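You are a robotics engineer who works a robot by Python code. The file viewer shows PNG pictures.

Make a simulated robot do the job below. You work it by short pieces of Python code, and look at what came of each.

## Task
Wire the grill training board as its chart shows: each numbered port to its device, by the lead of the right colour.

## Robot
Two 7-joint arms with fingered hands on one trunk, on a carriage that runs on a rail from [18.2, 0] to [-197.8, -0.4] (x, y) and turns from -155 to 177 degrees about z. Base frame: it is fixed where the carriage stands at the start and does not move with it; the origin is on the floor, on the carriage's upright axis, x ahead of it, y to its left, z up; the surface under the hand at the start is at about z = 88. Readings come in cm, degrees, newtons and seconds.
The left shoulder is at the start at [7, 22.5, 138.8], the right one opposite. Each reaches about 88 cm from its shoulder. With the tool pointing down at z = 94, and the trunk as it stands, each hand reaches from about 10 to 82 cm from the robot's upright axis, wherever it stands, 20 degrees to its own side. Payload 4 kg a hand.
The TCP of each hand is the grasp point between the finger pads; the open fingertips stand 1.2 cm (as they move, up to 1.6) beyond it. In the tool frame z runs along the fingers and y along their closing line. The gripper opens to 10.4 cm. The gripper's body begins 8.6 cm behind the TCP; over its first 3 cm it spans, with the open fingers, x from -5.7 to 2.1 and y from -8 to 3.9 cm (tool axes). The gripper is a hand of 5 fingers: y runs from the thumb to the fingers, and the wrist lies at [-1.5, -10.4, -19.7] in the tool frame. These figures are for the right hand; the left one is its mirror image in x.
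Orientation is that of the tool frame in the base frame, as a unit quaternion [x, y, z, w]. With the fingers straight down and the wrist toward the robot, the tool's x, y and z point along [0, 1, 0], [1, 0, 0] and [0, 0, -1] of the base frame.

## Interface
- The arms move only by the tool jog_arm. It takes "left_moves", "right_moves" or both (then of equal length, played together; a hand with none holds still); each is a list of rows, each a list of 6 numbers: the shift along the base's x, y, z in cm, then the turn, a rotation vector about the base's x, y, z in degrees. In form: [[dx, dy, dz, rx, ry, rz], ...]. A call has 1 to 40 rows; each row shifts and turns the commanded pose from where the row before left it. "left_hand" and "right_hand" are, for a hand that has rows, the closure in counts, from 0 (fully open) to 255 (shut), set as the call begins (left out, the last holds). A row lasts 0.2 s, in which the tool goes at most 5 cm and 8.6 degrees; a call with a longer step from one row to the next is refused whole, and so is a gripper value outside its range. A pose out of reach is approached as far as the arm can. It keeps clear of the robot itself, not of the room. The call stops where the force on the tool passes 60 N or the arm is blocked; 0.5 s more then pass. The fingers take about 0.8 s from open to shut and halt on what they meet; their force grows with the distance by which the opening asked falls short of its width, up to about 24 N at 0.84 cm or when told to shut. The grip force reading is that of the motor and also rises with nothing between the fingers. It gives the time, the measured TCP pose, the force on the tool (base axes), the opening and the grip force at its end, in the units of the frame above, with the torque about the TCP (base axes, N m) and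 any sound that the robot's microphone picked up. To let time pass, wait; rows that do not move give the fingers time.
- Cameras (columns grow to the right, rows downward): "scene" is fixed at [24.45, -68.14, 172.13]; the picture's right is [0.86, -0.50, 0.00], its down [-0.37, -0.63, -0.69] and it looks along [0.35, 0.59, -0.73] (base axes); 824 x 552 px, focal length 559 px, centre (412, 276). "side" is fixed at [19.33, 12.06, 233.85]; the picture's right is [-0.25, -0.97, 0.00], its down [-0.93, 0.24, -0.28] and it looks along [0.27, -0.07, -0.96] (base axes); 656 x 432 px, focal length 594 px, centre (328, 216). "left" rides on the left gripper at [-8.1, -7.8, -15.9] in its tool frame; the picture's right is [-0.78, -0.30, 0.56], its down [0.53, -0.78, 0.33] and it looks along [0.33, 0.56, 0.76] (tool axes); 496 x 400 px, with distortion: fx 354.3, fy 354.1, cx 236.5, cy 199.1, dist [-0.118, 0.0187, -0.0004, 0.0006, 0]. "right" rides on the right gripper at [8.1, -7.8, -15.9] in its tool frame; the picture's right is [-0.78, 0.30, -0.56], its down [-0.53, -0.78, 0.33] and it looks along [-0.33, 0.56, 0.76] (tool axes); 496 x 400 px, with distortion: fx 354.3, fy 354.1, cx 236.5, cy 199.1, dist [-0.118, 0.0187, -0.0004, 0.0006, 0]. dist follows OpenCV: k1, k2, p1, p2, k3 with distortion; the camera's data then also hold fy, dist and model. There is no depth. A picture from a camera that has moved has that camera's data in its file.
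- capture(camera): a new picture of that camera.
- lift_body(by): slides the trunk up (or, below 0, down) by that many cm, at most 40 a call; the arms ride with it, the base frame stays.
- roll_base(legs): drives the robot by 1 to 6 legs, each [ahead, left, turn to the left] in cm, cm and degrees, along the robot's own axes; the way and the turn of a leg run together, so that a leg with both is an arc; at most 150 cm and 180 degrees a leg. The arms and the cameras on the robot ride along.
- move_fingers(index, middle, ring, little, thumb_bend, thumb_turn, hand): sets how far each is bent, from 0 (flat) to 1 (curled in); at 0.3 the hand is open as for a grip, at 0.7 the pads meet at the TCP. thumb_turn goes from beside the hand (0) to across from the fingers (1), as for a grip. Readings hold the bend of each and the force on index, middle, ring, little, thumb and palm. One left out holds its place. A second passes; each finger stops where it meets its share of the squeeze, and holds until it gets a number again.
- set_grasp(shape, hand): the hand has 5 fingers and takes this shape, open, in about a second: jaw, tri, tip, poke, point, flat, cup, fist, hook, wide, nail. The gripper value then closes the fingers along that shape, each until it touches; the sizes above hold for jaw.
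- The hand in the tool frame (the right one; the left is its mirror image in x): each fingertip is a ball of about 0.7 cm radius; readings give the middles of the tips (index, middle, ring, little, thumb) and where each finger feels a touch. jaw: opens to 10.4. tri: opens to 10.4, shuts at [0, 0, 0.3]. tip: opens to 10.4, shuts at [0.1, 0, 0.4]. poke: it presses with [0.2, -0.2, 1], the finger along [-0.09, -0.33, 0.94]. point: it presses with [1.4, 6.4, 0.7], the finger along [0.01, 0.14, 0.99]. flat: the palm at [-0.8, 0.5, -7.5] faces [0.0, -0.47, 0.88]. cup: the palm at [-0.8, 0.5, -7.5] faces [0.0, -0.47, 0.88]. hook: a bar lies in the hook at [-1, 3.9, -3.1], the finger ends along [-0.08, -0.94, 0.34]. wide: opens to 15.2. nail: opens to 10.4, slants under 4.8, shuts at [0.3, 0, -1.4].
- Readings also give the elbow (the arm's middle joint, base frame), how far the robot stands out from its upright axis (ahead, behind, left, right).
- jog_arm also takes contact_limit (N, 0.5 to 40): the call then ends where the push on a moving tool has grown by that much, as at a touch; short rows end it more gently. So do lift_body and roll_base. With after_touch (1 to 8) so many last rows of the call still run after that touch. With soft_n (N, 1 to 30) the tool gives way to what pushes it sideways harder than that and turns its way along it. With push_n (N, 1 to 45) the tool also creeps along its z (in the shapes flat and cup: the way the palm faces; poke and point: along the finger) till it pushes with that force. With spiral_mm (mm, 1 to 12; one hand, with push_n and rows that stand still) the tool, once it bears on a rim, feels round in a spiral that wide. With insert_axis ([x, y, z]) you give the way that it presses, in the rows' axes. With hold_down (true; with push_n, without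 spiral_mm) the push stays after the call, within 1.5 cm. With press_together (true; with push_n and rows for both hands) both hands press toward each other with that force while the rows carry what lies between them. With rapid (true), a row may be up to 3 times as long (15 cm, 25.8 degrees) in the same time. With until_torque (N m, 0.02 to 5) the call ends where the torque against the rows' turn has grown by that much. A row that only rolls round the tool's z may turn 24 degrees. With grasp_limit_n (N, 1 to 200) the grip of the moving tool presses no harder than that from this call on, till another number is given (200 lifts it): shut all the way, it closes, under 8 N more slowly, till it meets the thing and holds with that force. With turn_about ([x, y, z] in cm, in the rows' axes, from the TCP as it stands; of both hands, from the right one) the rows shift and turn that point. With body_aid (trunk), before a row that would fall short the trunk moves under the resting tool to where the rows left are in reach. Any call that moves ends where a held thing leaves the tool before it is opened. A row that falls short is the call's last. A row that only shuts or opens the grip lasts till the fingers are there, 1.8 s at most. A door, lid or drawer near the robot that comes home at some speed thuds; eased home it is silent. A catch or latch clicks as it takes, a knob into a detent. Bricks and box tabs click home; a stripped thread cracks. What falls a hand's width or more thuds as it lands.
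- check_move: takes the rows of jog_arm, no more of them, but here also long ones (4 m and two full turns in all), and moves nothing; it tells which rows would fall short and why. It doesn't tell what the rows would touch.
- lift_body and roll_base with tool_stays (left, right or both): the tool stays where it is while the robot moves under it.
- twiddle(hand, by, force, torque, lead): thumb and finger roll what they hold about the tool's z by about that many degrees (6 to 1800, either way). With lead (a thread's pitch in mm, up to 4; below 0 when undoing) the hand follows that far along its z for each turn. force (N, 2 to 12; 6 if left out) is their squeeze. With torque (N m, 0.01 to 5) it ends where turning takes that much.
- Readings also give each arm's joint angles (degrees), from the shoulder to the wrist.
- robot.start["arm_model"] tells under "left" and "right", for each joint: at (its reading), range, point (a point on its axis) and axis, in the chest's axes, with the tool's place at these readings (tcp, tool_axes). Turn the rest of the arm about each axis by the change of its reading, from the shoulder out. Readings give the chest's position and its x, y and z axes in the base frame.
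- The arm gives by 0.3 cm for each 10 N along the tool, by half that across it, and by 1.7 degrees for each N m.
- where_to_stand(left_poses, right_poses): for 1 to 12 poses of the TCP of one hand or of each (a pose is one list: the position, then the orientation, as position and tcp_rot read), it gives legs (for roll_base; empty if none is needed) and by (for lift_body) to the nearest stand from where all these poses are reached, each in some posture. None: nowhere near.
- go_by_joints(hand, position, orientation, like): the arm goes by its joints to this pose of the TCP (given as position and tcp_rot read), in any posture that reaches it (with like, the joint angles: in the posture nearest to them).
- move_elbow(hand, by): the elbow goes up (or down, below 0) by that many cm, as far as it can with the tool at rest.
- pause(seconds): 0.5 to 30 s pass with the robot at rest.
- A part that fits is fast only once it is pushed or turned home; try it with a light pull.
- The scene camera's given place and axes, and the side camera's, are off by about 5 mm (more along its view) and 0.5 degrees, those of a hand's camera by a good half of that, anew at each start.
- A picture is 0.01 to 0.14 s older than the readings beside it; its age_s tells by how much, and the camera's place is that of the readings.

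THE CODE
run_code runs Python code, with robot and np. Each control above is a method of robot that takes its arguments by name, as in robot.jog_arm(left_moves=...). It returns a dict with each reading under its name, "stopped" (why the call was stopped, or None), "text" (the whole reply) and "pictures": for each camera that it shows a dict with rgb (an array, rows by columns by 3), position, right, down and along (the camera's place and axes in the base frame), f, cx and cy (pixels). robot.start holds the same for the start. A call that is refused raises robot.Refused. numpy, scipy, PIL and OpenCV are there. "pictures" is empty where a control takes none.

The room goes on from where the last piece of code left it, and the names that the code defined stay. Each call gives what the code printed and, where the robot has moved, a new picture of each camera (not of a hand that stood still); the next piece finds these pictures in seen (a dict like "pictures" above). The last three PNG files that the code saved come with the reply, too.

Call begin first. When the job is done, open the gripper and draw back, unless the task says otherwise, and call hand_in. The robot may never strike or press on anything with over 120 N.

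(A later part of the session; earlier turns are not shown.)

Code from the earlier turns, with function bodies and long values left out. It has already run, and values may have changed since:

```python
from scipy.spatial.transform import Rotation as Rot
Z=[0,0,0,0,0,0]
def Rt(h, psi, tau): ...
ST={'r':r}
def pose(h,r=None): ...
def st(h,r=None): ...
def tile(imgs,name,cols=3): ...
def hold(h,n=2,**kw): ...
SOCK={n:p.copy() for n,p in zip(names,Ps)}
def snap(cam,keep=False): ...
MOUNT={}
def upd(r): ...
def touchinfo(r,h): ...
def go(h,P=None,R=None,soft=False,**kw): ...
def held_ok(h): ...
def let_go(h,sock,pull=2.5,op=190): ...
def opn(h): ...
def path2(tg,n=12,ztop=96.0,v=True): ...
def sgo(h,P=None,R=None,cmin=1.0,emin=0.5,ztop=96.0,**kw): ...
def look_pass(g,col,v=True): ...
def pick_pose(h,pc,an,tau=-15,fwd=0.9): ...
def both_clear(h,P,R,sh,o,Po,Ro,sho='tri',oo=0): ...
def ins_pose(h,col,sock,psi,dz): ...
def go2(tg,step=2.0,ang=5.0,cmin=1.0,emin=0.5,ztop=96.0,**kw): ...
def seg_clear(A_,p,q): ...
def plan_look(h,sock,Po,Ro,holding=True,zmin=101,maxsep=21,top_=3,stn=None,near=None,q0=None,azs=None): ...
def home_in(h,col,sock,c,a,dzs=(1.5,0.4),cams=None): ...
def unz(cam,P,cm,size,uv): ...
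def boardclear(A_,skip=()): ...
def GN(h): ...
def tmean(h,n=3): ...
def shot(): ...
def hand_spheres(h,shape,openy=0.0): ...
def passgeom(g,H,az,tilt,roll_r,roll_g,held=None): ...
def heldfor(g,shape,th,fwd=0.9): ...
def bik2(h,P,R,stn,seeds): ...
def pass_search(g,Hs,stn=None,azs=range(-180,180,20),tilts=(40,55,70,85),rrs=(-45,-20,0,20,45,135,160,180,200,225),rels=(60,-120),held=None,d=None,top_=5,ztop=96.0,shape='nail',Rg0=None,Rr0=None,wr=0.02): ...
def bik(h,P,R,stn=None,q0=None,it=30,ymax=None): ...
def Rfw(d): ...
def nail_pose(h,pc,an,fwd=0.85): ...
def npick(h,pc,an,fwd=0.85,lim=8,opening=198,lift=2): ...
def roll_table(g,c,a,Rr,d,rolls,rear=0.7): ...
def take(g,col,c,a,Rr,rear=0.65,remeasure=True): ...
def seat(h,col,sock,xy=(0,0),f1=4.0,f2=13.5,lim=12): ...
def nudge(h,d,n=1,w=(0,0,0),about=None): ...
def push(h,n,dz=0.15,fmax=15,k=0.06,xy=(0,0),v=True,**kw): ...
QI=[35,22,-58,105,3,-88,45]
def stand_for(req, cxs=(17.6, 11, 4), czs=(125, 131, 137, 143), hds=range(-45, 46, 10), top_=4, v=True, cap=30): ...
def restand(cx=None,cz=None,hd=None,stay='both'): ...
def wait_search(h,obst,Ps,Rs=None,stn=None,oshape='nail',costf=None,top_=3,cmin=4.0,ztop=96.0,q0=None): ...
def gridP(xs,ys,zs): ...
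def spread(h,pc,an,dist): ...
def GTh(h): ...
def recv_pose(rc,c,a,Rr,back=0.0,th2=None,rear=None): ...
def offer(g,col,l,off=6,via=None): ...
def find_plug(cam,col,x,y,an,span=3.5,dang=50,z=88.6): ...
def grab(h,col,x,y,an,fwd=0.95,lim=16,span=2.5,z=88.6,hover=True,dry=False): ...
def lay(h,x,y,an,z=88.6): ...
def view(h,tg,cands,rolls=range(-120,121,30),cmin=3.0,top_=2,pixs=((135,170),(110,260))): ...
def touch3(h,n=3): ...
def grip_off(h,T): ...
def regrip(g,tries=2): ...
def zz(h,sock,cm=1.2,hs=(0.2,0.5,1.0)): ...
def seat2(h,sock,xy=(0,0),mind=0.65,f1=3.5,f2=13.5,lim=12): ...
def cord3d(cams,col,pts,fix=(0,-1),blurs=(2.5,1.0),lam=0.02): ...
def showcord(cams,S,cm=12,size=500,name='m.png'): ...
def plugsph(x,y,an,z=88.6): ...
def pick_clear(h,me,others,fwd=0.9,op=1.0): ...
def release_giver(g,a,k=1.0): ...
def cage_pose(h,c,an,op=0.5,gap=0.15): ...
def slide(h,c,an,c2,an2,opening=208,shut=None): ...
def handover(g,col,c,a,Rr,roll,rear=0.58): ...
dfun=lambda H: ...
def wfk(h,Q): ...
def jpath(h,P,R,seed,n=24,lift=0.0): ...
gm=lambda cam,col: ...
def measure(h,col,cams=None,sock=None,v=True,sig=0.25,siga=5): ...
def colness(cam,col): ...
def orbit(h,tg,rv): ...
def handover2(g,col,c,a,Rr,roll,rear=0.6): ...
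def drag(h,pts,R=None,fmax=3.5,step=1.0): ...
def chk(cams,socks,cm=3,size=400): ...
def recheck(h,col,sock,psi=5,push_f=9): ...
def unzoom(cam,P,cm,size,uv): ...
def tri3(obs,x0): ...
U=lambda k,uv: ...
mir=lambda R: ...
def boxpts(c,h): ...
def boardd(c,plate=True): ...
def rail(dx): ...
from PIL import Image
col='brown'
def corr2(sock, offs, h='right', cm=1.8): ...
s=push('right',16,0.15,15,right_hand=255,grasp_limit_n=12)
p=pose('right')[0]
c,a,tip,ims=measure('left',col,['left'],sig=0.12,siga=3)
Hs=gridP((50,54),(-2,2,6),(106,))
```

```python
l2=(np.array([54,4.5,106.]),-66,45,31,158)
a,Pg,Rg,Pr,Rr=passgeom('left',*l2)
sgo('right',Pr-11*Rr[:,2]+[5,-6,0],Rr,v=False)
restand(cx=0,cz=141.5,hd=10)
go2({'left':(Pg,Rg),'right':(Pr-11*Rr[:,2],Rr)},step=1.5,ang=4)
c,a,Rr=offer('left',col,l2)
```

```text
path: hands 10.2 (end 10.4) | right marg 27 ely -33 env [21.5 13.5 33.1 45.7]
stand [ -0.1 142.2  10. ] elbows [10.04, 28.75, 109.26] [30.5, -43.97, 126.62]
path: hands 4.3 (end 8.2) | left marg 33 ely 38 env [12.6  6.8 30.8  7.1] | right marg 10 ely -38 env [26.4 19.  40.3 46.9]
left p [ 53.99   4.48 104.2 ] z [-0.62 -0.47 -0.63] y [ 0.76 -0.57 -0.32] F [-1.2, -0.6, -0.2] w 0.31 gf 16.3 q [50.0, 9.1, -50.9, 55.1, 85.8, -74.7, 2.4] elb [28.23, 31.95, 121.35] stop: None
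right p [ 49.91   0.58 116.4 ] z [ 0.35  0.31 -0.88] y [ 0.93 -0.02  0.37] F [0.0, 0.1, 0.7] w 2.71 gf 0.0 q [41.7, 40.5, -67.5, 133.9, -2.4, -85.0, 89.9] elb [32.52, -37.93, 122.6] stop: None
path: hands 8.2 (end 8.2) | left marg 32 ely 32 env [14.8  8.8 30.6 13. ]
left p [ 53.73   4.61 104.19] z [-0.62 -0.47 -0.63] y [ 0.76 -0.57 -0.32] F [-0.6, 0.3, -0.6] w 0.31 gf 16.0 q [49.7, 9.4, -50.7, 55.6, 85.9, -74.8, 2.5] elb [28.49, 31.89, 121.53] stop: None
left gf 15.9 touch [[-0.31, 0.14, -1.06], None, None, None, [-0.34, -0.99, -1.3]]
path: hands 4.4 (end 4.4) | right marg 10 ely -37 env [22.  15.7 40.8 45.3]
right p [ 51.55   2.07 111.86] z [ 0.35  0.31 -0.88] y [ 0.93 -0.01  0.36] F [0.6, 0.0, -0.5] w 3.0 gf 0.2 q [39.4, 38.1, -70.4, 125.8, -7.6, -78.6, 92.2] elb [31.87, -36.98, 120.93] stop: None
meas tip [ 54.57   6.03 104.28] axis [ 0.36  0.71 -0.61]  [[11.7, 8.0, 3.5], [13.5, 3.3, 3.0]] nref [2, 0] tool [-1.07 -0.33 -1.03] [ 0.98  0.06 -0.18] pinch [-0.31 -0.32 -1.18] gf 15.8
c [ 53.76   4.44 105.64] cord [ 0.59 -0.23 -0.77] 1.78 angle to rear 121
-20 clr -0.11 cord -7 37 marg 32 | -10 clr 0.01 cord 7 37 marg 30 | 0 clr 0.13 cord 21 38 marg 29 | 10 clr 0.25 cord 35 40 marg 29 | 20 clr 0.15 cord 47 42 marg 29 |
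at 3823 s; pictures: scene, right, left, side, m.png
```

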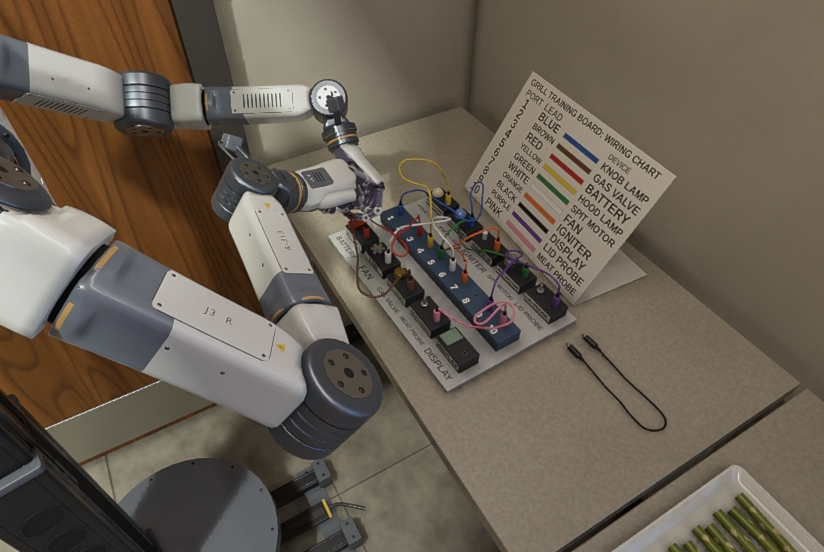

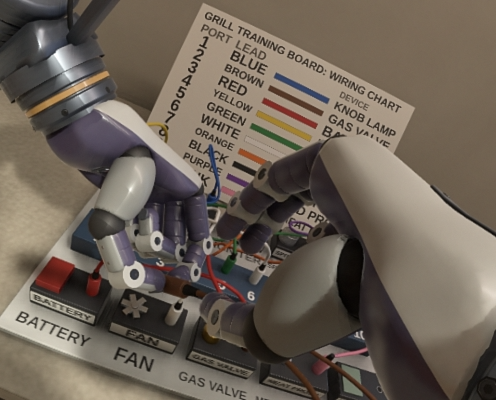

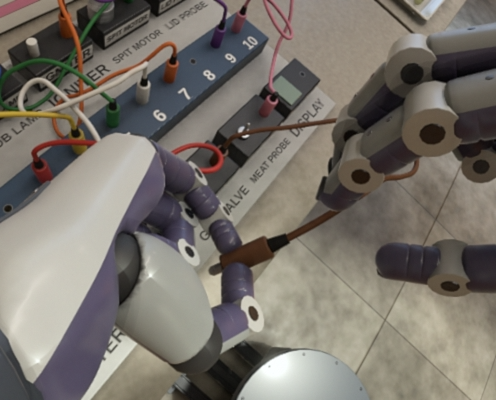

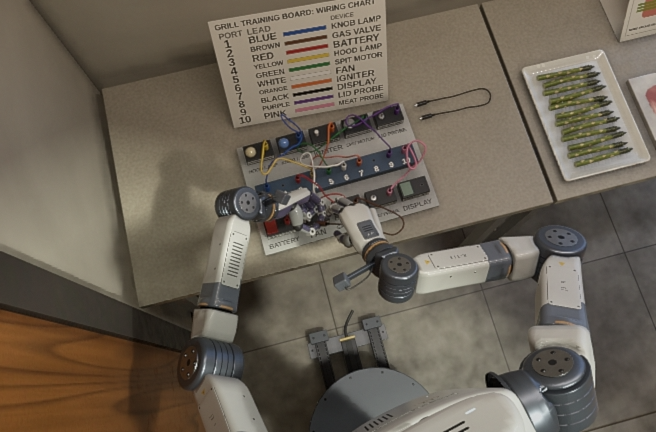

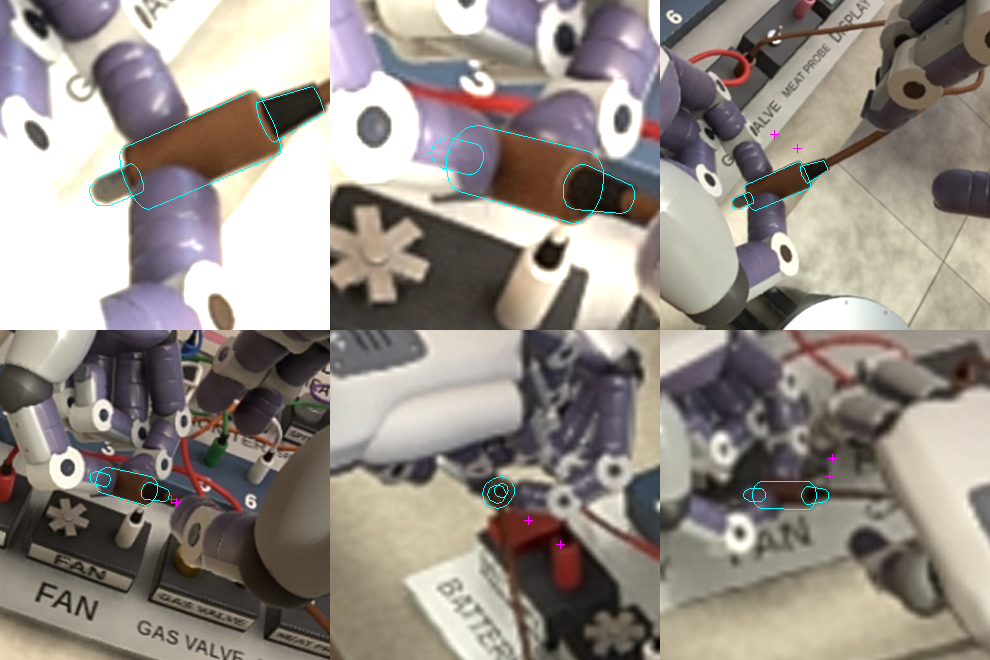

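```python
ok,c,a=handover('left',col,c,a,Rr,9,rear=0.54)
```

```text
path: hands 4.3 (end 4.5) | right marg 18 ely -36 env [20.5 17.9 39.9 45.3]
meas tip [ 54.56   6.02 104.29] axis [ 0.37  0.73 -0.58]  [[12.1, 6.4, 3.5], [11.7, 3.4, 3.1]] nref [2, 0] tool [-1.06 -0.3  -0.97] [ 0.98  0.05 -0.2 ] pinch [-0.33 -0.36 -1.2 ] gf 16.4
moved [-0.02 -0.05 -0.05]
clr 0.19
closed [4.1, 2.2, 0.1, 0.0, 4.9, 0.1] [[0.75, 0.49, 0.59], [-0.44, 0.31, 0.15], None, None, [0.07, -0.64, 0.3]] giver [18.1, 0.0, 0.0, 0.1, 16.9, 0.0] [[-0.26, 0.24, -1.03], None, None, None, [-0.31, -0.94, -1.44]]
touch [[0.68, 0.54, 0.57], [-0.5, 0.31, 0.22], [0.12, -0.59, 0.32]] centre [0.02 0.05] mid-index -0.23
True True
[('bat_p', 6.29), ('bat_p', 6.89), ('bat_p', 9.07)] [13.8, 14.5, 16.1]
released 4.3 [3.2, 2.0, 0.0, 0.1, 4.9, 0.0] [[0.65, 0.52, 0.64], [-0.54, 0.3, 0.3], None, None, [0.06, -0.58, 0.34]]
held 4.6 [3.2, 2.0, 0.0, 0.1, 4.9, 0.0] [[0.57, 0.48, 0.55], [-0.46, 0.28, 0.16], None, None, [0.06, -0.57, 0.27]]
meas tip [ 54.47   5.98 104.  ] axis [ 0.37  0.7  -0.61]  [[13.7, 8.4, 0.8], [13.6, 6.8, 1.0]] nref [1, 2] tool [ 0.23 -0.11  0.95] [ 0.34 -0.    0.94] pinch [ 0.07 -0.02  0.3 ] gf 4.3
at 3839 s; pictures: scene, right, left, side, m.png
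```

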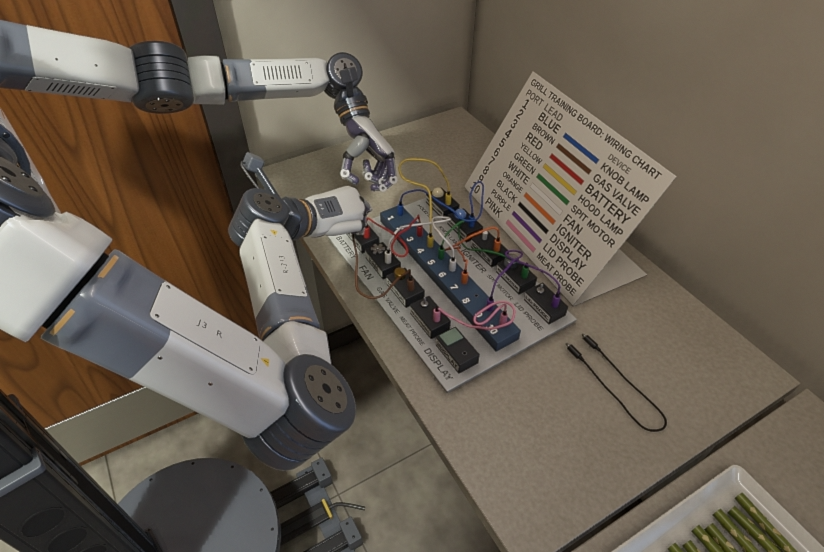

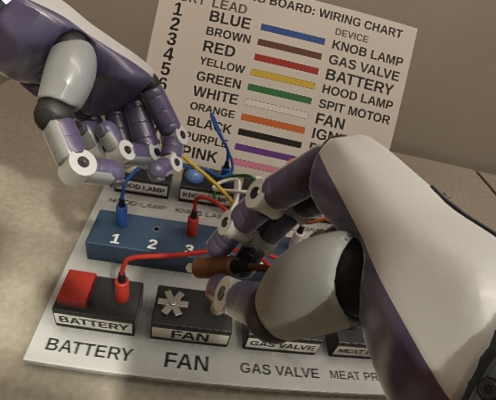

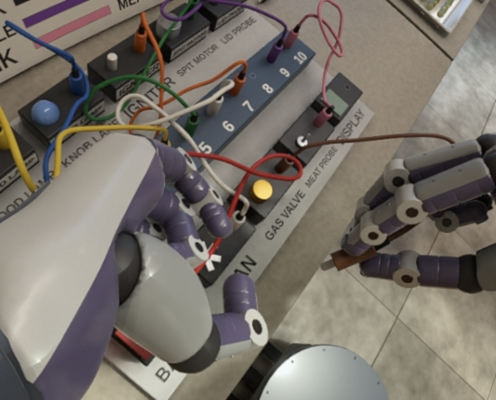

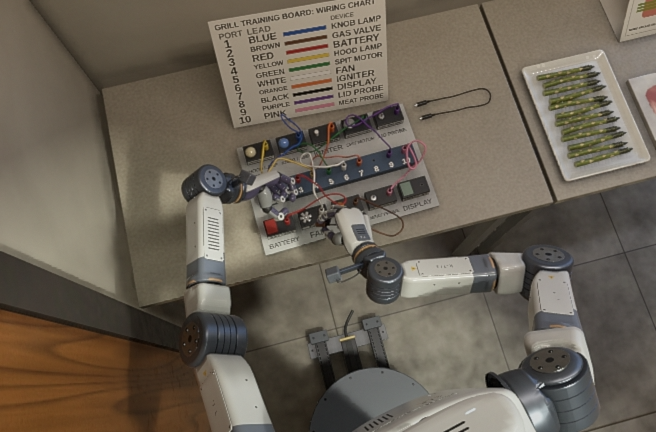

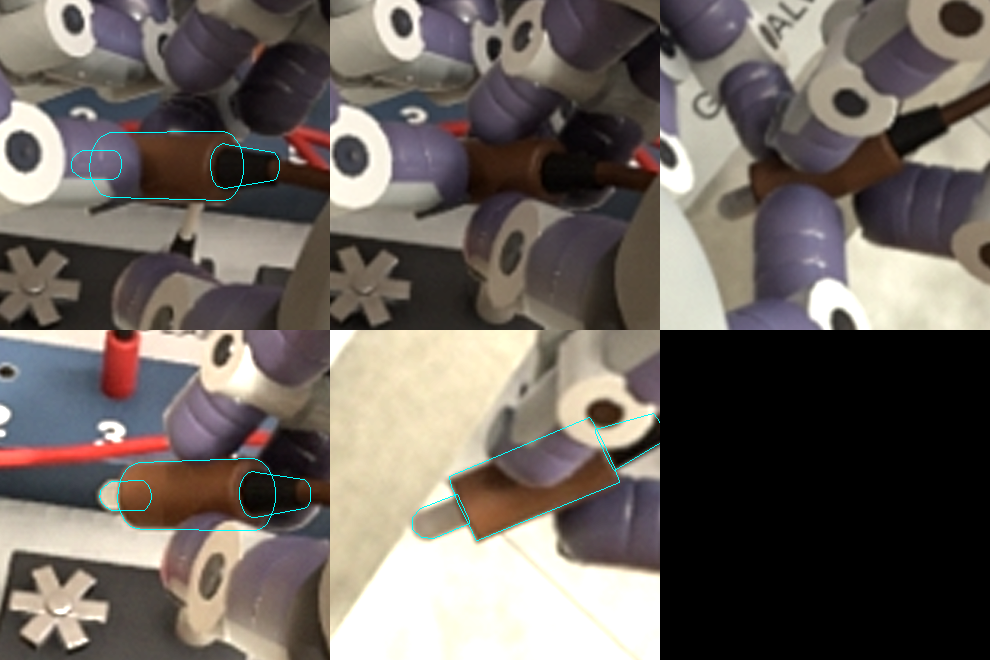

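```python
P,R=ins_pose('right',col,'p2',12,3)
stn=(2,142,23);print(bik('right',P,R,stn,QI)['marg'])
o=plan_look('left','p2',P,R,stn=stn,holding=False,top_=0,azs=range(-205,-119,10),zmin=99,q0=QI)
Rn=pose('left')[1]
for x in o[:16]:
    cp=x[1]+x[2]@MOUNT['left'][0]
    print('%.1f'%x[0],x[1].round(1),x[3],'sin %.2f occ %.1f env %.1f clr %.1f'%x[4:8],'cam',cp.round(),'rot %.0f'%np.degrees(Rot.from_matrix(x[2]@Rn.T).magnitude()),x[8].round(),bik('left',x[1],x[2],stn,x[8])['el'][0].round())
```

```text
[35.72]
4.9 [55.8 13.4 99.3] (32, -195, 12, 0) sin 0.89 occ 3.9 env 2.4 clr 3.2 cam [39.  2. 99.] rot 106 [ 31.   9. -82.  83. -52. -59.  55.] [ 14.  33. 113.]
4.9 [ 56.5  12.3 101. ] (32, -195, 12, -30) sin 0.89 occ 3.9 env 3.1 clr 3.7 cam [39.  2. 99.] rot 110 [ 24.   9. -75.  78. -83. -50.  93.] [ 11.  32. 111.]
5.0 [ 56.2  11.7 100.7] (32, -205, 20, -60) sin 0.89 occ 3.5 env 2.8 clr 3.0 cam [ 42.  -2. 104.] rot 108 [ 21.   1. -72.  74. -75. -65. 102.] [ 12.  27. 111.]
5.1 [ 56.8  15.2 100.3] (32, -185, 12, -30) sin 0.84 occ 3.9 env 2.2 clr 4.3 cam [38.  8. 99.] rot 106 [  20.   13.  -64.   77. -102.  -35.  117.] [  9.  34. 111.]
5.3 [ 52.1  12.4 100.2] (36, -195, 12, 0) sin 0.89 occ 3.9 env 5.1 clr 4.2 cam [ 36.   1. 100.] rot 106 [ 28.  11. -83.  91. -53. -64.  52.] [ 12.  34. 112.]
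5.4 [ 52.7  11.3 101.9] (36, -195, 12, -30) sin 0.89 occ 3.9 env 5.8 clr 4.6 cam [ 36.   1. 100.] rot 110 [ 21.  12. -77.  86. -82. -53.  88.] [  9.  33. 111.]
5.4 [51.7  9.6 99.7] (36, -205, 12, -60) sin 0.94 occ 3.9 env 5.3 clr 6.3 cam [ 38.  -4. 100.] rot 115 [ 16.   1. -76.  71. -89. -72. 111.] [  9.  26. 109.]
5.4 [51.8 13.4 99.2] (36, -195, 20, -30) sin 0.84 occ 3.4 env 4.6 clr 5.1 cam [ 37.   2. 105.] rot 92 [ 21.  13. -72.  94. -49. -58.  71.] [  9.  33. 111.]
5.5 [52.5 15.8 99.4] (36, -185, 12, 0) sin 0.84 occ 3.9 env 4.4 clr 6.3 cam [ 35.   7. 100.] rot 102 [ 24.  20. -74.  93. -57. -44.  59.] [  8.  38. 112.]
5.5 [ 52.5  13.3 101.1] (36, -195, 20, -60) sin 0.84 occ 3.4 env 5.4 clr 5.3 cam [ 37.   2. 105.] rot 104 [ 13.   9. -65.  86. -82. -53. 109.] [  6.  30. 109.]
5.6 [ 52.9  14.9 101.1] (36, -185, 12, -30) sin 0.84 occ 3.9 env 5.1 clr 6.0 cam [ 35.   7. 100.] rot 106 [  14.   17.  -63.   86. -101.  -35.  111.] [  5.  35. 111.]
5.8 [ 54.2  14.9 103.4] (36, -185, 20, -30) sin 0.77 occ 3.4 env 6.2 clr 3.0 cam [ 36.   8. 105.] rot 98 [ 15.  16. -58.  94. -72. -28.  83.] [  5.  34. 110.]
5.8 [ 52.9  16.5 100.1] (36, -185, 20, -60) sin 0.77 occ 3.4 env 4.6 clr 6.4 cam [ 36.   8. 105.] rot 99 [  6.  11. -50.  86. -95. -33. 125.] [  3.  31. 109.]
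5.9 [52.  13.4 99.9] (36, -195, 28, -90) sin 0.78 occ 2.9 env 5.3 clr 6.0 cam [ 39.   2. 110.] rot 106 [  7.   3. -58.  86. -75. -58. 124.] [  5.  26. 108.]
5.9 [ 54.1  15.5 102.9] (36, -175, 12, 0) sin 0.78 occ 3.9 env 5.8 clr 3.8 cam [ 35.  14. 100.] rot 109 [  3.   7. -32.  90. -64.  13.  39.] [  2.  28. 108.]
6.0 [ 57.6   9.4 102.6] (32, -175, 12, 90) sin 0.78 occ 3.9 env 3.4 clr 4.1 cam [38. 13. 99.] rot 152 [  50.    8. -102.   85.  -30.  -53.  -18.] [ 21.  36. 118.]
at 3839 s; pictures: none, as the robot has not moved
```

```python
Lk=o[5]
go2({'left':([57,22,109],Rt('left',0,25)),'right':([56,0,110],None)},step=1.5,ang=4)
restand(cx=2,cz=142,hd=22)
go2({'left':([52,24,106],Lk[2]),'right':([61,2,111],None)},step=1.5,ang=4)
go2({'left':([51,20,103.5],Lk[2]),'right':(P+[-3,-1,9],R)},step=1.5,ang=4)
go2({'left':(Lk[1]+[-0.5,0,0.3],Lk[2]),'right':(P+[-1.5,0,6.5],R)},step=1.5,ang=4)
held_ok('right')
c,a,tip,ims=measure('right',col,['right','left'],'p2');tile(ims,'m.png')
for n in ('left','right'):
    Image.fromarray(snap(n)['rgb']).resize((992,800)).save(n+'.png')
```

```text
path: hands 6.8 (end 16.2) | left marg 27 ely 39 env [16.2  8.2 27.   6.6] | right marg 25 ely -35 env [16.7  9.3 36.6 44.5]
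left p [ 56.98  22.03 108.85] z [ 0.   -0.42 -0.91] y [ 1.  0. -0.] F [0.3, 0.9, 0.7] w 2.26 gf 0.0 q [26.8, 18.7, -17.8, 95.6, 40.0, -73.4, 20.5] elb [17.05, 36.29, 114.02] stop: None
right p [ 56.07   0.1  110.06] z [ 0.38  0.43 -0.82] y [ 0.93 -0.2   0.32] F [-1.0, -0.8, -0.6] w 0.24 gf 4.3 q [35.7, 40.2, -65.6, 118.7, -9.1, -69.4, 104.2] elb [30.49, -38.32, 120.51] stop: None
stand [  2.  142.3  21.9] elbows [16.52, 35.3, 114.7] [36.12, -39.4, 123.36]
path: hands 10.9 (end 18.1) | left marg 20 ely 36 env [14.5 11.8 34.6  9.8] | right marg 14 ely -37 env [20.7 12.8 32.8 46.2]
left p [ 52.03  24.02 105.96] z [ 0.85  0.23 -0.48] y [ 0.53 -0.25  0.81] F [-0.3, -0.1, 0.4] w 2.26 gf 0.0 q [-8.6, -1.6, -17.7, 99.6, -32.9, 4.9, 9.5] elb [-2.44, 20.76, 108.61] stop: None
right p [ 61.1    1.96 110.98] z [ 0.38  0.42 -0.82] y [ 0.92 -0.21  0.32] F [-0.4, -0.8, -0.7] w 0.24 gf 4.6 q [30.1, 50.9, -57.6, 122.4, -8.2, -71.8, 109.4] elb [37.98, -36.99, 122.78] stop: None
path: hands 10.1 (end 10.1) | left marg 15 ely 21 env [12.   9.8 40.  23.9] | right marg 22 ely -18 env [17.9  9.9 25.7 32.7]
left p [ 51.09  19.94 103.41] z [ 0.84  0.24 -0.48] y [ 0.53 -0.24  0.81] F [0.2, -0.4, -0.5] w 2.26 gf 0.0 q [-11.9, -5.8, -19.8, 95.6, -9.2, 9.9, -19.7] elb [-2.97, 17.92, 108.93] stop: None
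right p [ 66.85   9.75 107.27] z [ 0.07 -0.33 -0.94] y [0.98 0.21 0.  ] F [0.3, 0.2, 0.5] w 0.24 gf 4.3 q [59.2, 22.6, -72.1, 83.6, 19.9, -91.3, 58.3] elb [47.12, -18.34, 126.6] stop: None
path: hands 10.3 (end 10.8) | left marg 8 ely 18 env [10.7  8.  38.3 27.6] | right marg 24 ely -17 env [15.4  7.4 23.2 31.7]
left p [ 52.36  11.16 102.25] z [ 0.84  0.24 -0.48] y [ 0.53 -0.24  0.81] F [-0.2, -0.6, 0.8] w 2.26 gf 0.1 q [14.6, 11.7, -69.0, 87.5, 92.9, 48.7, -93.8] elb [6.43, 31.71, 109.79] stop: None
right p [ 67.94  10.53 104.67] z [ 0.07 -0.34 -0.94] y [ 0.98  0.21 -0.  ] F [-0.2, -0.2, 0.3] w 0.2 gf 3.7 q [58.6, 19.7, -72.7, 76.7, 18.9, -87.3, 57.5] elb [46.88, -16.5, 125.6] stop: None
right gf 4.1 touch [[0.53, 0.43, 0.53], [-0.53, 0.24, 0.15], None, None, [-0.02, -0.62, 0.34]]
meas tip [ 67.99  10.12 101.34] axis [ 0.04 -0.09 -1.  ] ('off', array([-1.6 , -0.41,  9.34])) [[13.8, 6.0, 1.7], [7.4, 4.6, 0.2]] nref [1, 0] tool [ 0.19 -0.08  1.09] [0.26 0.02 0.97] pinch [ 0.   -0.03  0.3 ] gf 3.4
at 3866 s; pictures: scene, right, left, side, m.png, left.png, right.png
```

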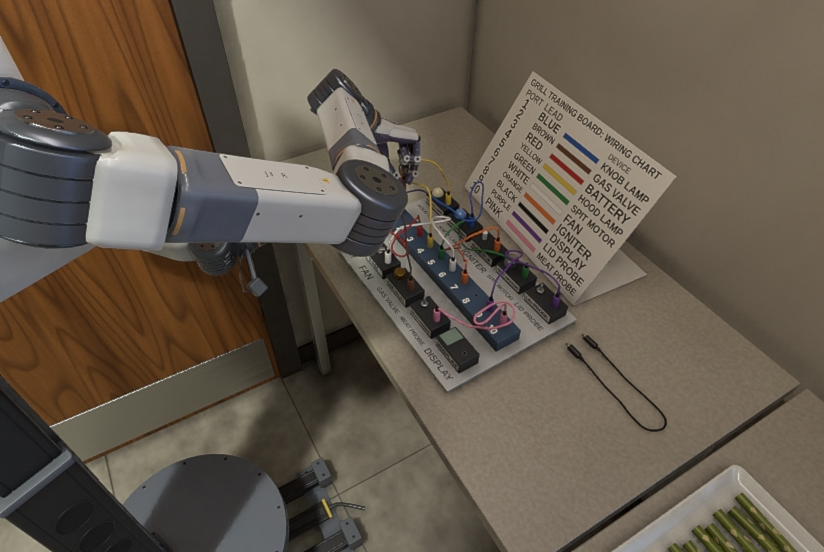

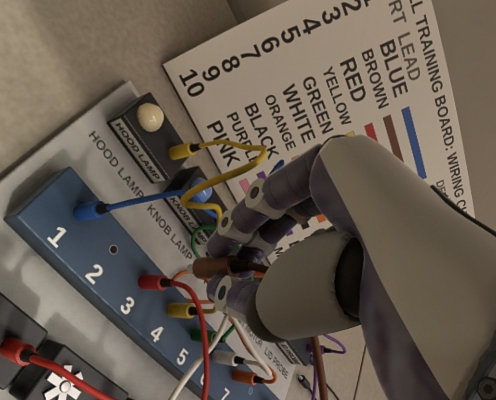

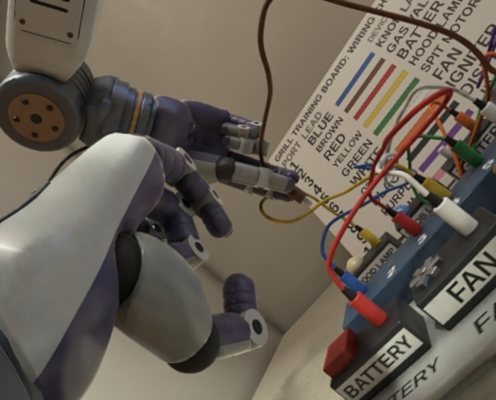

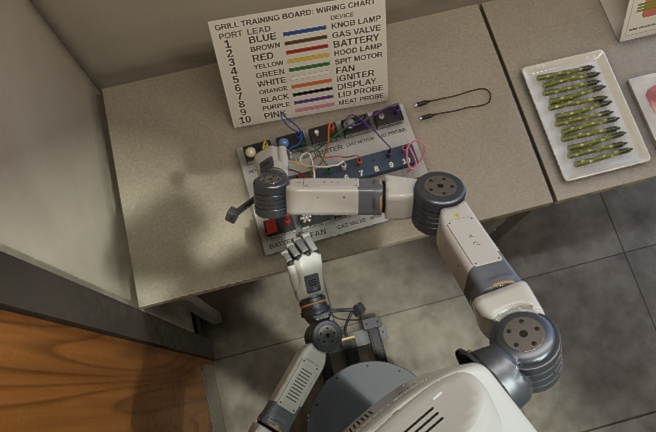

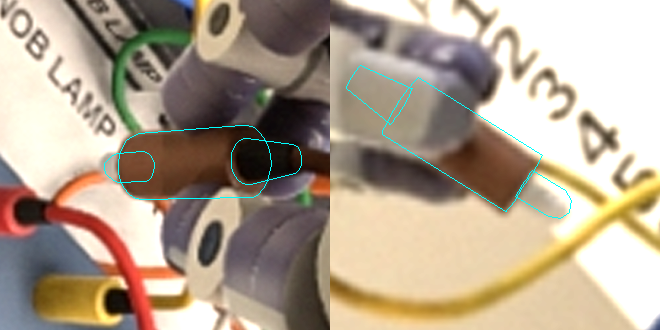

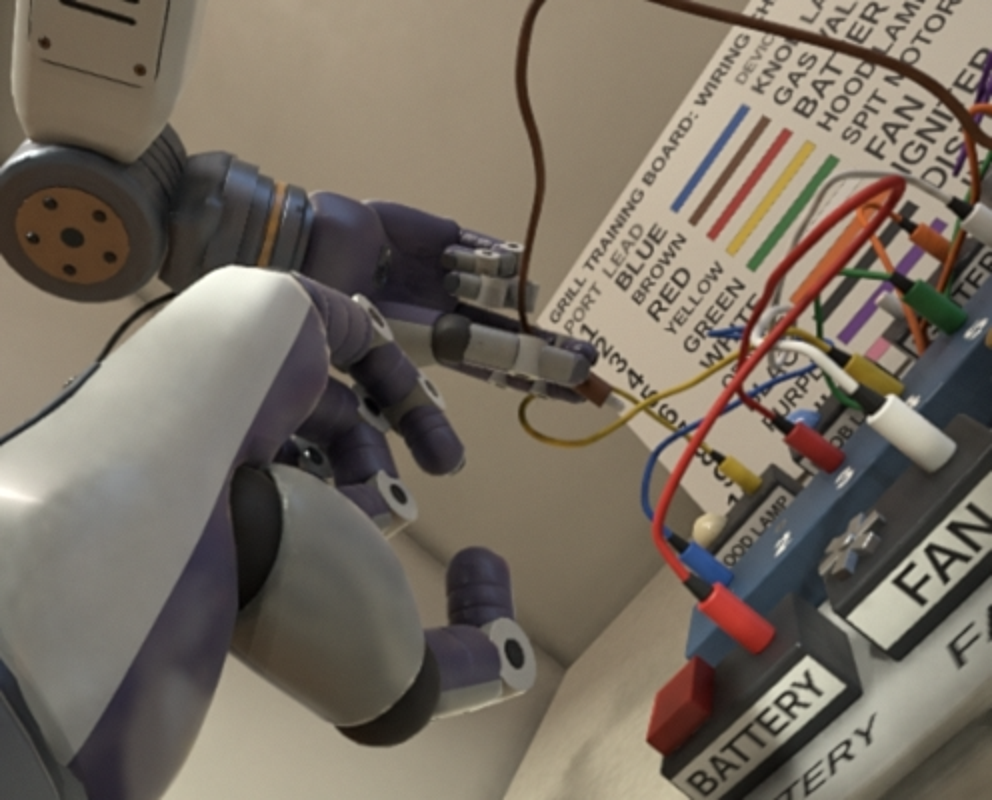

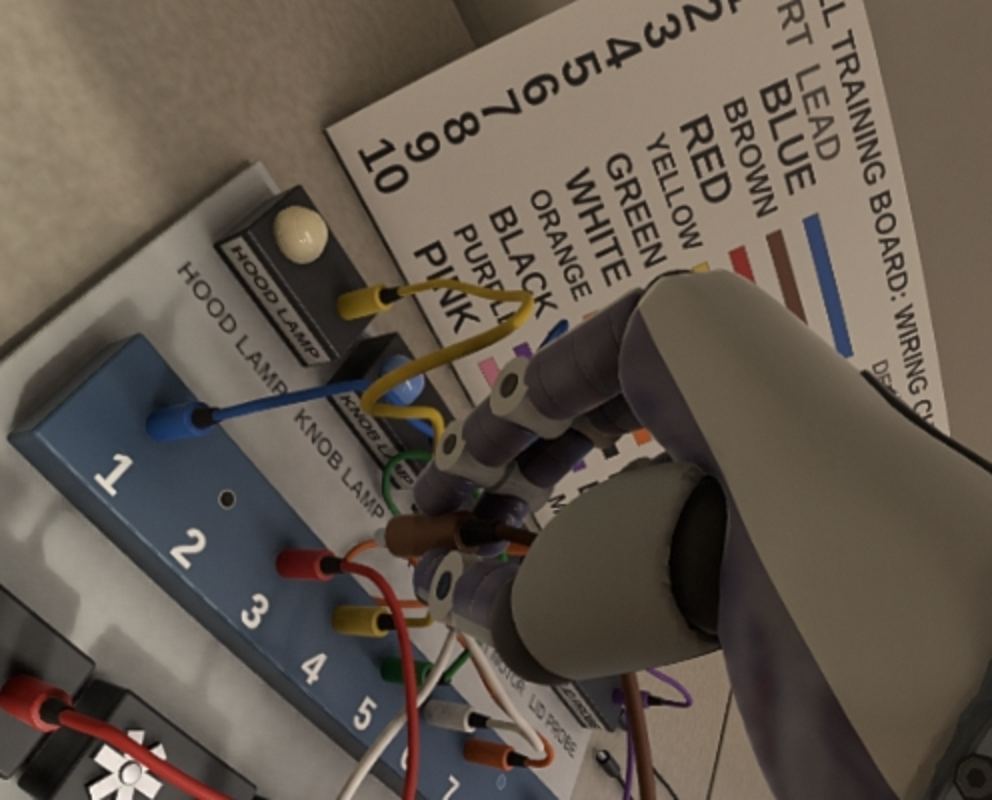

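```python
hold('right',3,right_hand=255,grasp_limit_n=6.5)
p,Rn=pose('right')
go('right',p+[0.1,0.3,-5.0],Rn,step=0.8,contact_limit=3)
c,a,tip,ims=measure('right',col,['right','left'],'p2')
tile(ims,'m.png',2)
for n in ('left','right'):
    Image.fromarray(snap(n)['rgb']).resize((992,800)).save(n+'.png')
```

```text
right p [68.05 10.8  99.61] z [ 0.07 -0.34 -0.94] y [ 0.98  0.21 -0.  ] F [-0.4, -0.1, 0.8] w 0.28 gf 4.3 q [55.2, 17.2, -73.8, 70.0, 15.7, -81.4, 59.0] elb [45.52, -15.65, 123.92] stop: None
meas tip [68.   10.44 96.35] axis [-0.01 -0.07 -1.  ] ('off', array([-1.6 , -0.08,  4.35])) [[11.2, 6.9, 1.5], [10.3, 7.4, 0.3]] nref [1, 0] tool [ 0.17 -0.06  1.03] [ 0.28 -0.02  0.96] pinch [-0.02 -0.03  0.3 ] gf 4.2
at 3870 s; pictures: scene, right, side, m.png, left.png, right.png
```

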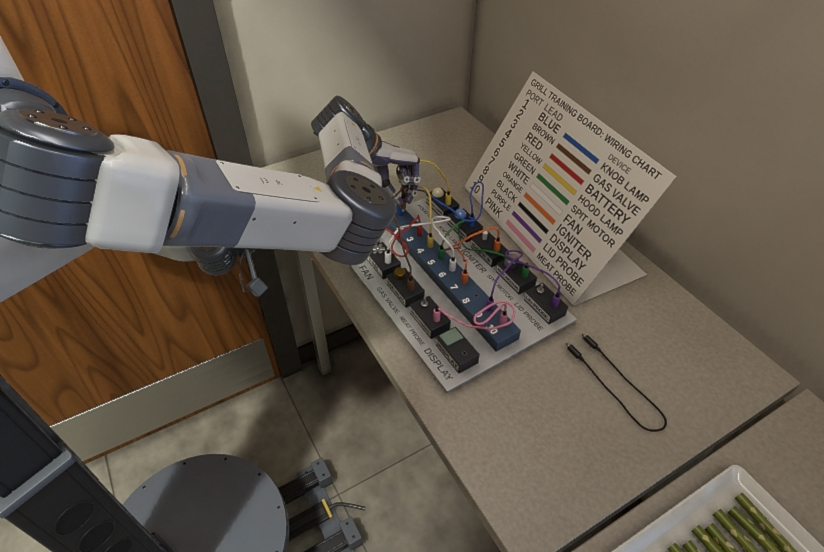

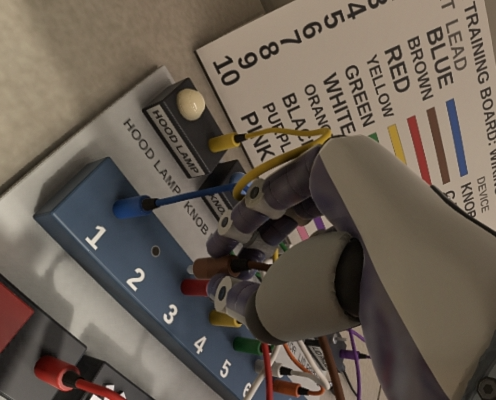

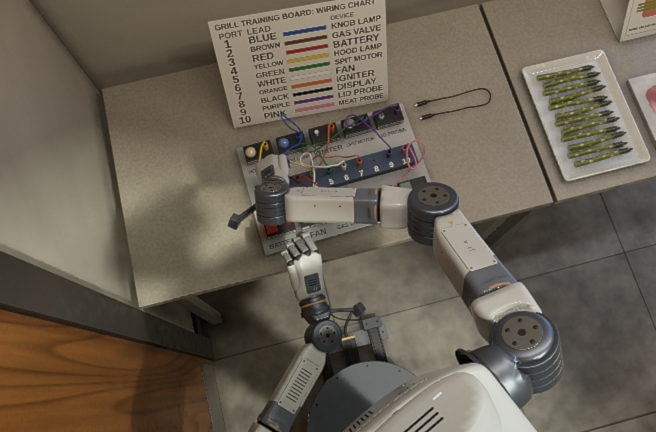

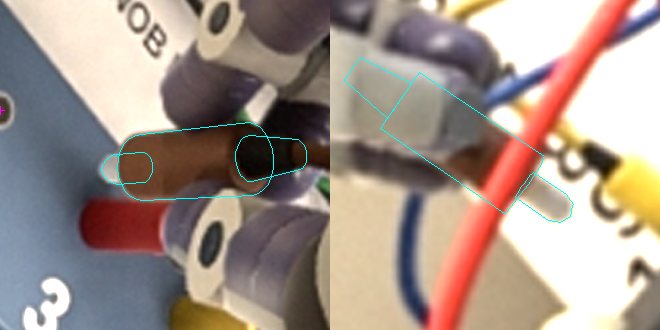

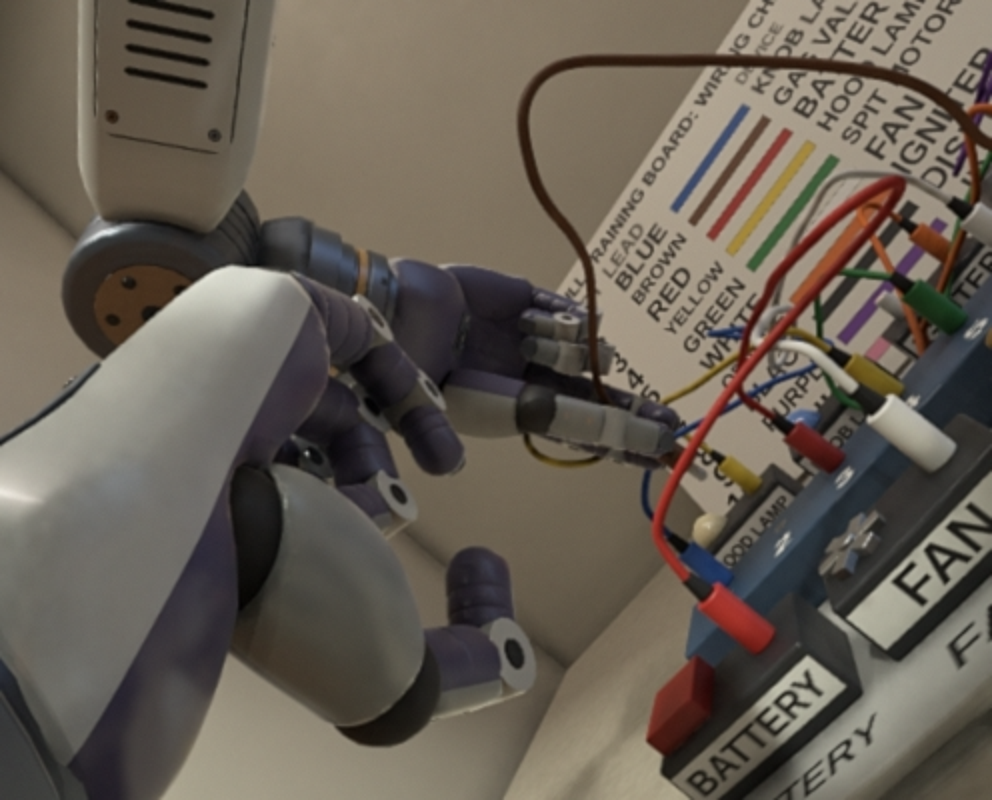

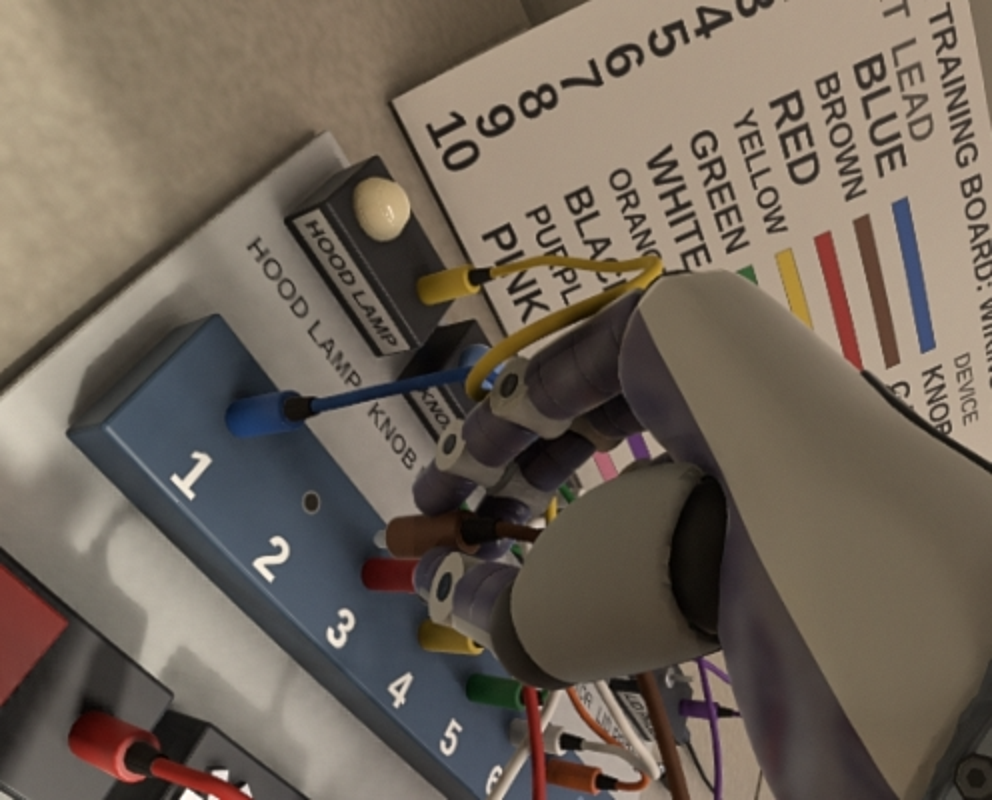

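```python
c,a,ims=home_in('right',col,'p2',c,a,dzs=(2.5,1.3,0.45))
tile(ims+zz('right','p2',1.8,(0.2,0.5,1,1.5,2,2.5)),'m.png',2)
st('right');print(touchinfo(ST['r'],'right'))
```

```text
meas tip [69.87 10.4  94.32] axis [ 0.06 -0.04 -1.  ] ('off', array([ 0.27, -0.12,  2.32])) [[14.6, 4.4, 1.7], [10.0, 4.5, 0.2]] nref [1, 0] tool [ 0.05 -0.05  1.3 ] [0.24 0.02 0.97] pinch [ 0.03 -0.03  0.32] gf 4.1
meas tip [69.57 10.5  93.36] axis [-0.02 -0.02 -1.  ] ('off', array([-0.03, -0.02,  1.36])) [[14.4, 3.7, 1.5], [4.3, 3.6, 0.1]] nref [1, 0] tool [ 0.19 -0.06  1.3 ] [0.23 0.   0.97] pinch [ 0.   -0.01  0.3 ] gf 5.1
meas tip [69.38 10.55 92.59] axis [-0.02 -0.01 -1.  ] ('off', array([-0.21,  0.02,  0.59])) [[13.4, 3.0, 1.4], [5.8, 5.4, 0.1]] nref [1, 0] tool [ 0.34 -0.07  1.04] [ 0.22 -0.02  0.98] pinch [-0.01 -0.06  0.32] gf 4.7
right p [69.52 10.47 95.93] z [ 0.04 -0.22 -0.98] y [ 0.98  0.21 -0.  ] F [-0.5, 1.4, -0.5] w 0.28 gf 4.7 q [52.6, 18.5, -72.6, 65.2, 17.1, -69.4, 61.3] elb [45.12, -16.8, 122.75] stop: None
{'right_mean force': [-0.12, -0.63, -0.47], 'right_finger forces': [3.6, 2.2, 0.0, 0.0, 5.2, 0.1], 'right_touch': [[0.66, 0.46, 0.49], [-0.38, 0.31, 0.2], None, None, [-0.02, -0.64, 0.32]]}
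at 3876 s; pictures: scene, right, side, m.png
```

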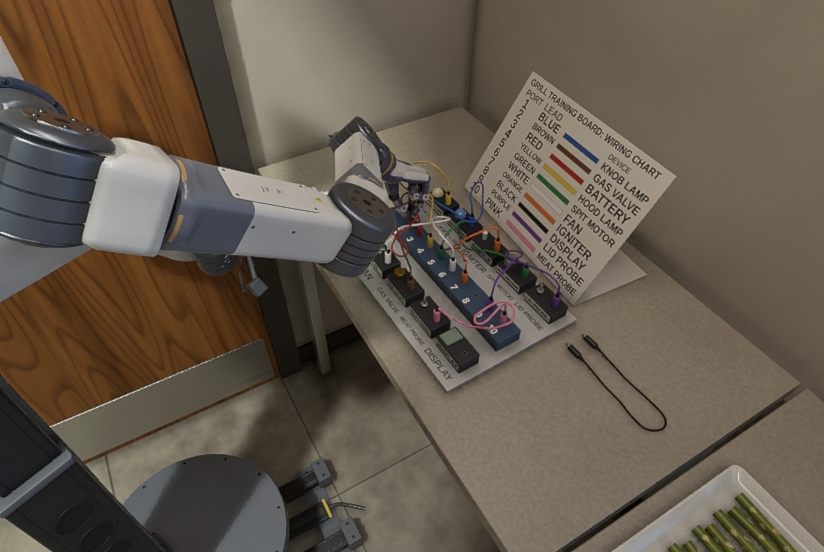

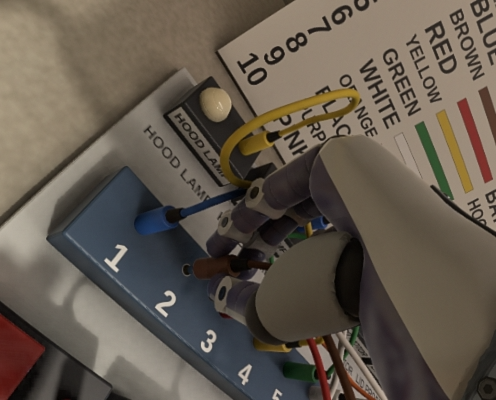

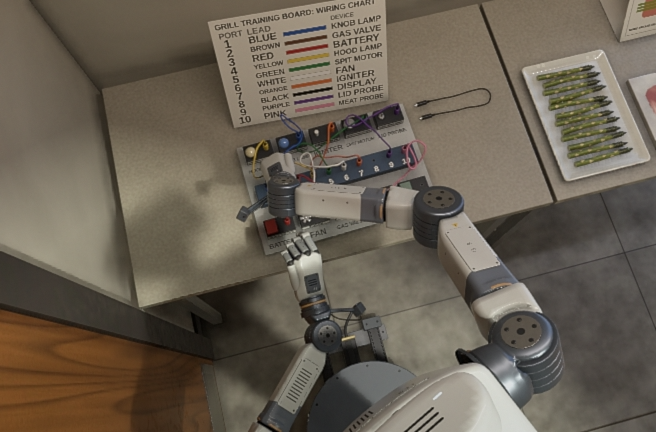

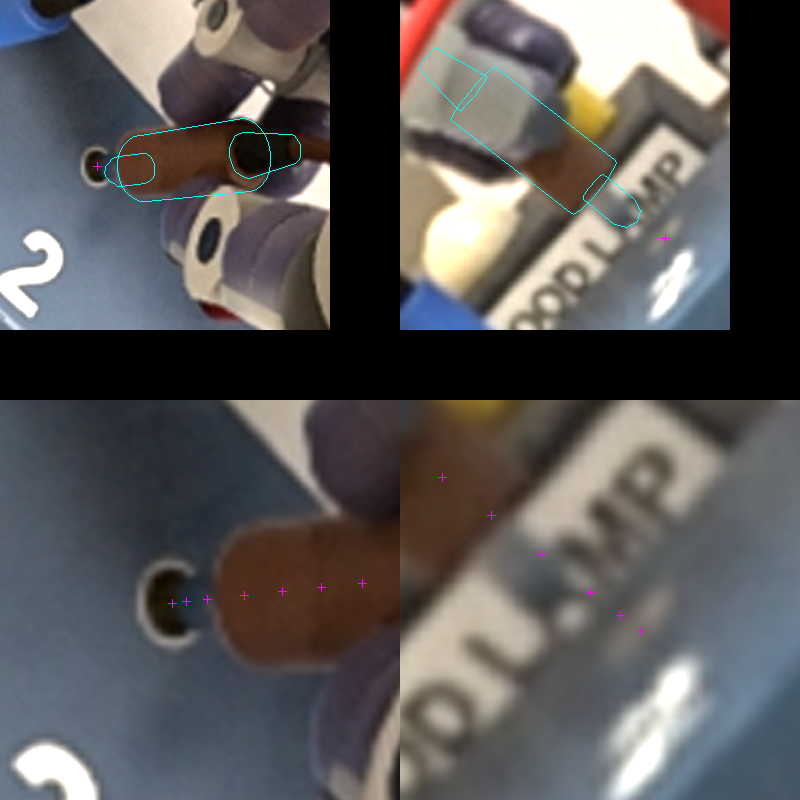

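```python
d=corr2('p2',{'right':(0,0),'left':(11,-14.5)});print(d)
upd(robot.jog_arm(right_moves=[[float(d[0]),float(d[1]),-0.25,0,0,0],Z,Z,Z]));st('right')
tile(zz('right','p2',1.2,(0.2,0.5,1,1.5,2)),'m.png',2)
```

```text
[ 0.13 -0.12]
right p [69.61 10.46 95.7 ] z [ 0.04 -0.22 -0.98] y [ 0.98  0.21 -0.  ] F [0.5, -0.5, 0.1] w 0.28 gf 4.3 q [52.5, 18.4, -72.6, 64.6, 17.1, -68.9, 61.2] elb [45.05, -16.43, 122.53] stop: None
at 3877 s; pictures: scene, side, m.png
```

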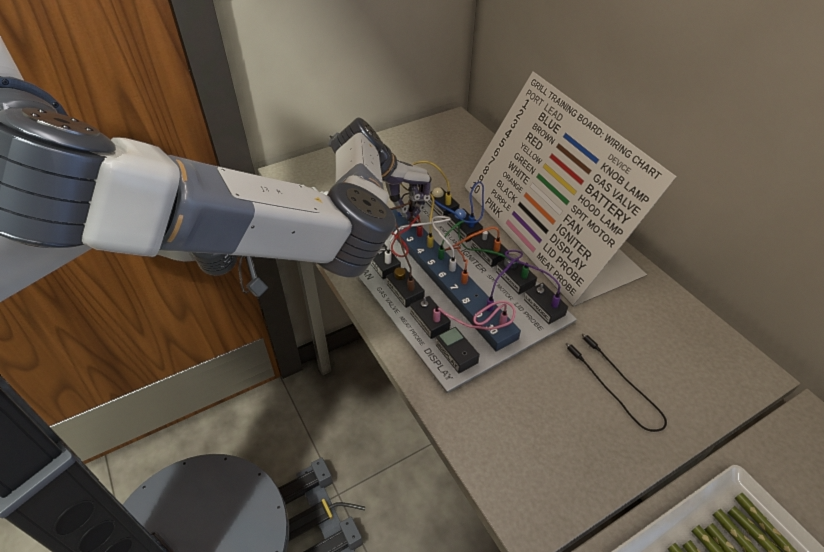

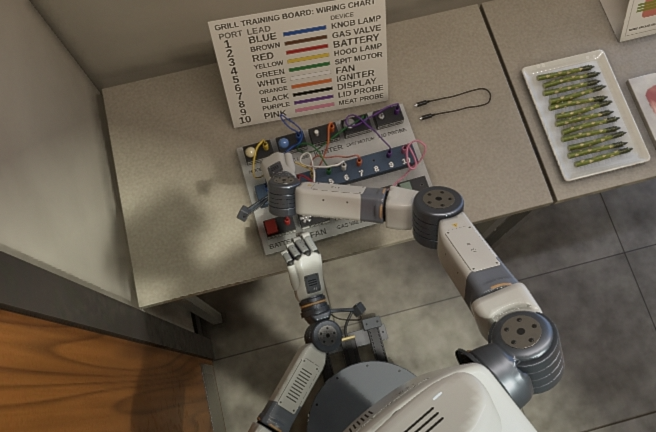

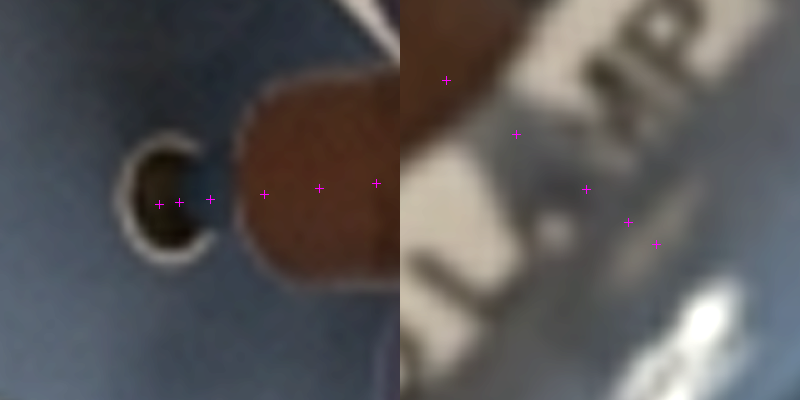

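```python
s=seat2('right','p2',xy=(-0.02,-0.04),mind=0.58,f2=14.5)
tile(zz('right','p2',2.5,(0.5,1,2,3)),'m.png',2)
```

```text
entered 0.67 {'right_mean force': [0.54, 0.4, 3.57], 'right_finger forces': [5.3, 3.3, 0.1, 0.1, 6.8, 0.0], 'right_touch': [[0.72, 0.43, 0.73], [-0.51, 0.2, 0.19], None, None, [-0.01, -0.48, 0.33]]}
0 [69.62 10.64 94.98] F [0.01 0.13 4.87] ff [9.2, 7.4, 11.7] ty [0.66, 0.22, -0.48]
1 [69.62 10.55 94.94] F [0.04 0.22 6.08] ff [9.5, 7.2, 11.6] ty [0.61, 0.21, -0.54]
2 [69.62 10.62 94.61] F [0.06 0.11 7.4 ] ff [9.4, 7.4, 11.8] ty [0.61, 0.16, -0.47]
3 [69.66 10.58 94.65] F [-0.46  0.38  9.16] ff [9.5, 7.6, 11.9] ty [0.58, 0.24, -0.48]
4 [69.69 10.57 94.62] F [-0.13  0.4   9.72] ff [9.5, 7.7, 12.1] ty [0.58, 0.26, -0.54]
5 [69.7  10.51 94.53] F [-0.55  0.04 11.47] ff [9.4, 7.6, 12.3] ty [0.49, 0.26, -0.48]
  >> heard: snap
6 [69.68 10.62 94.32] F [-0.4  -0.23  8.9 ] ff [9.5, 7.4, 12.0] ty [0.49, 0.28, -0.52]
snap travel 1.38
at 3890 s; pictures: scene, right, side, m.png
```

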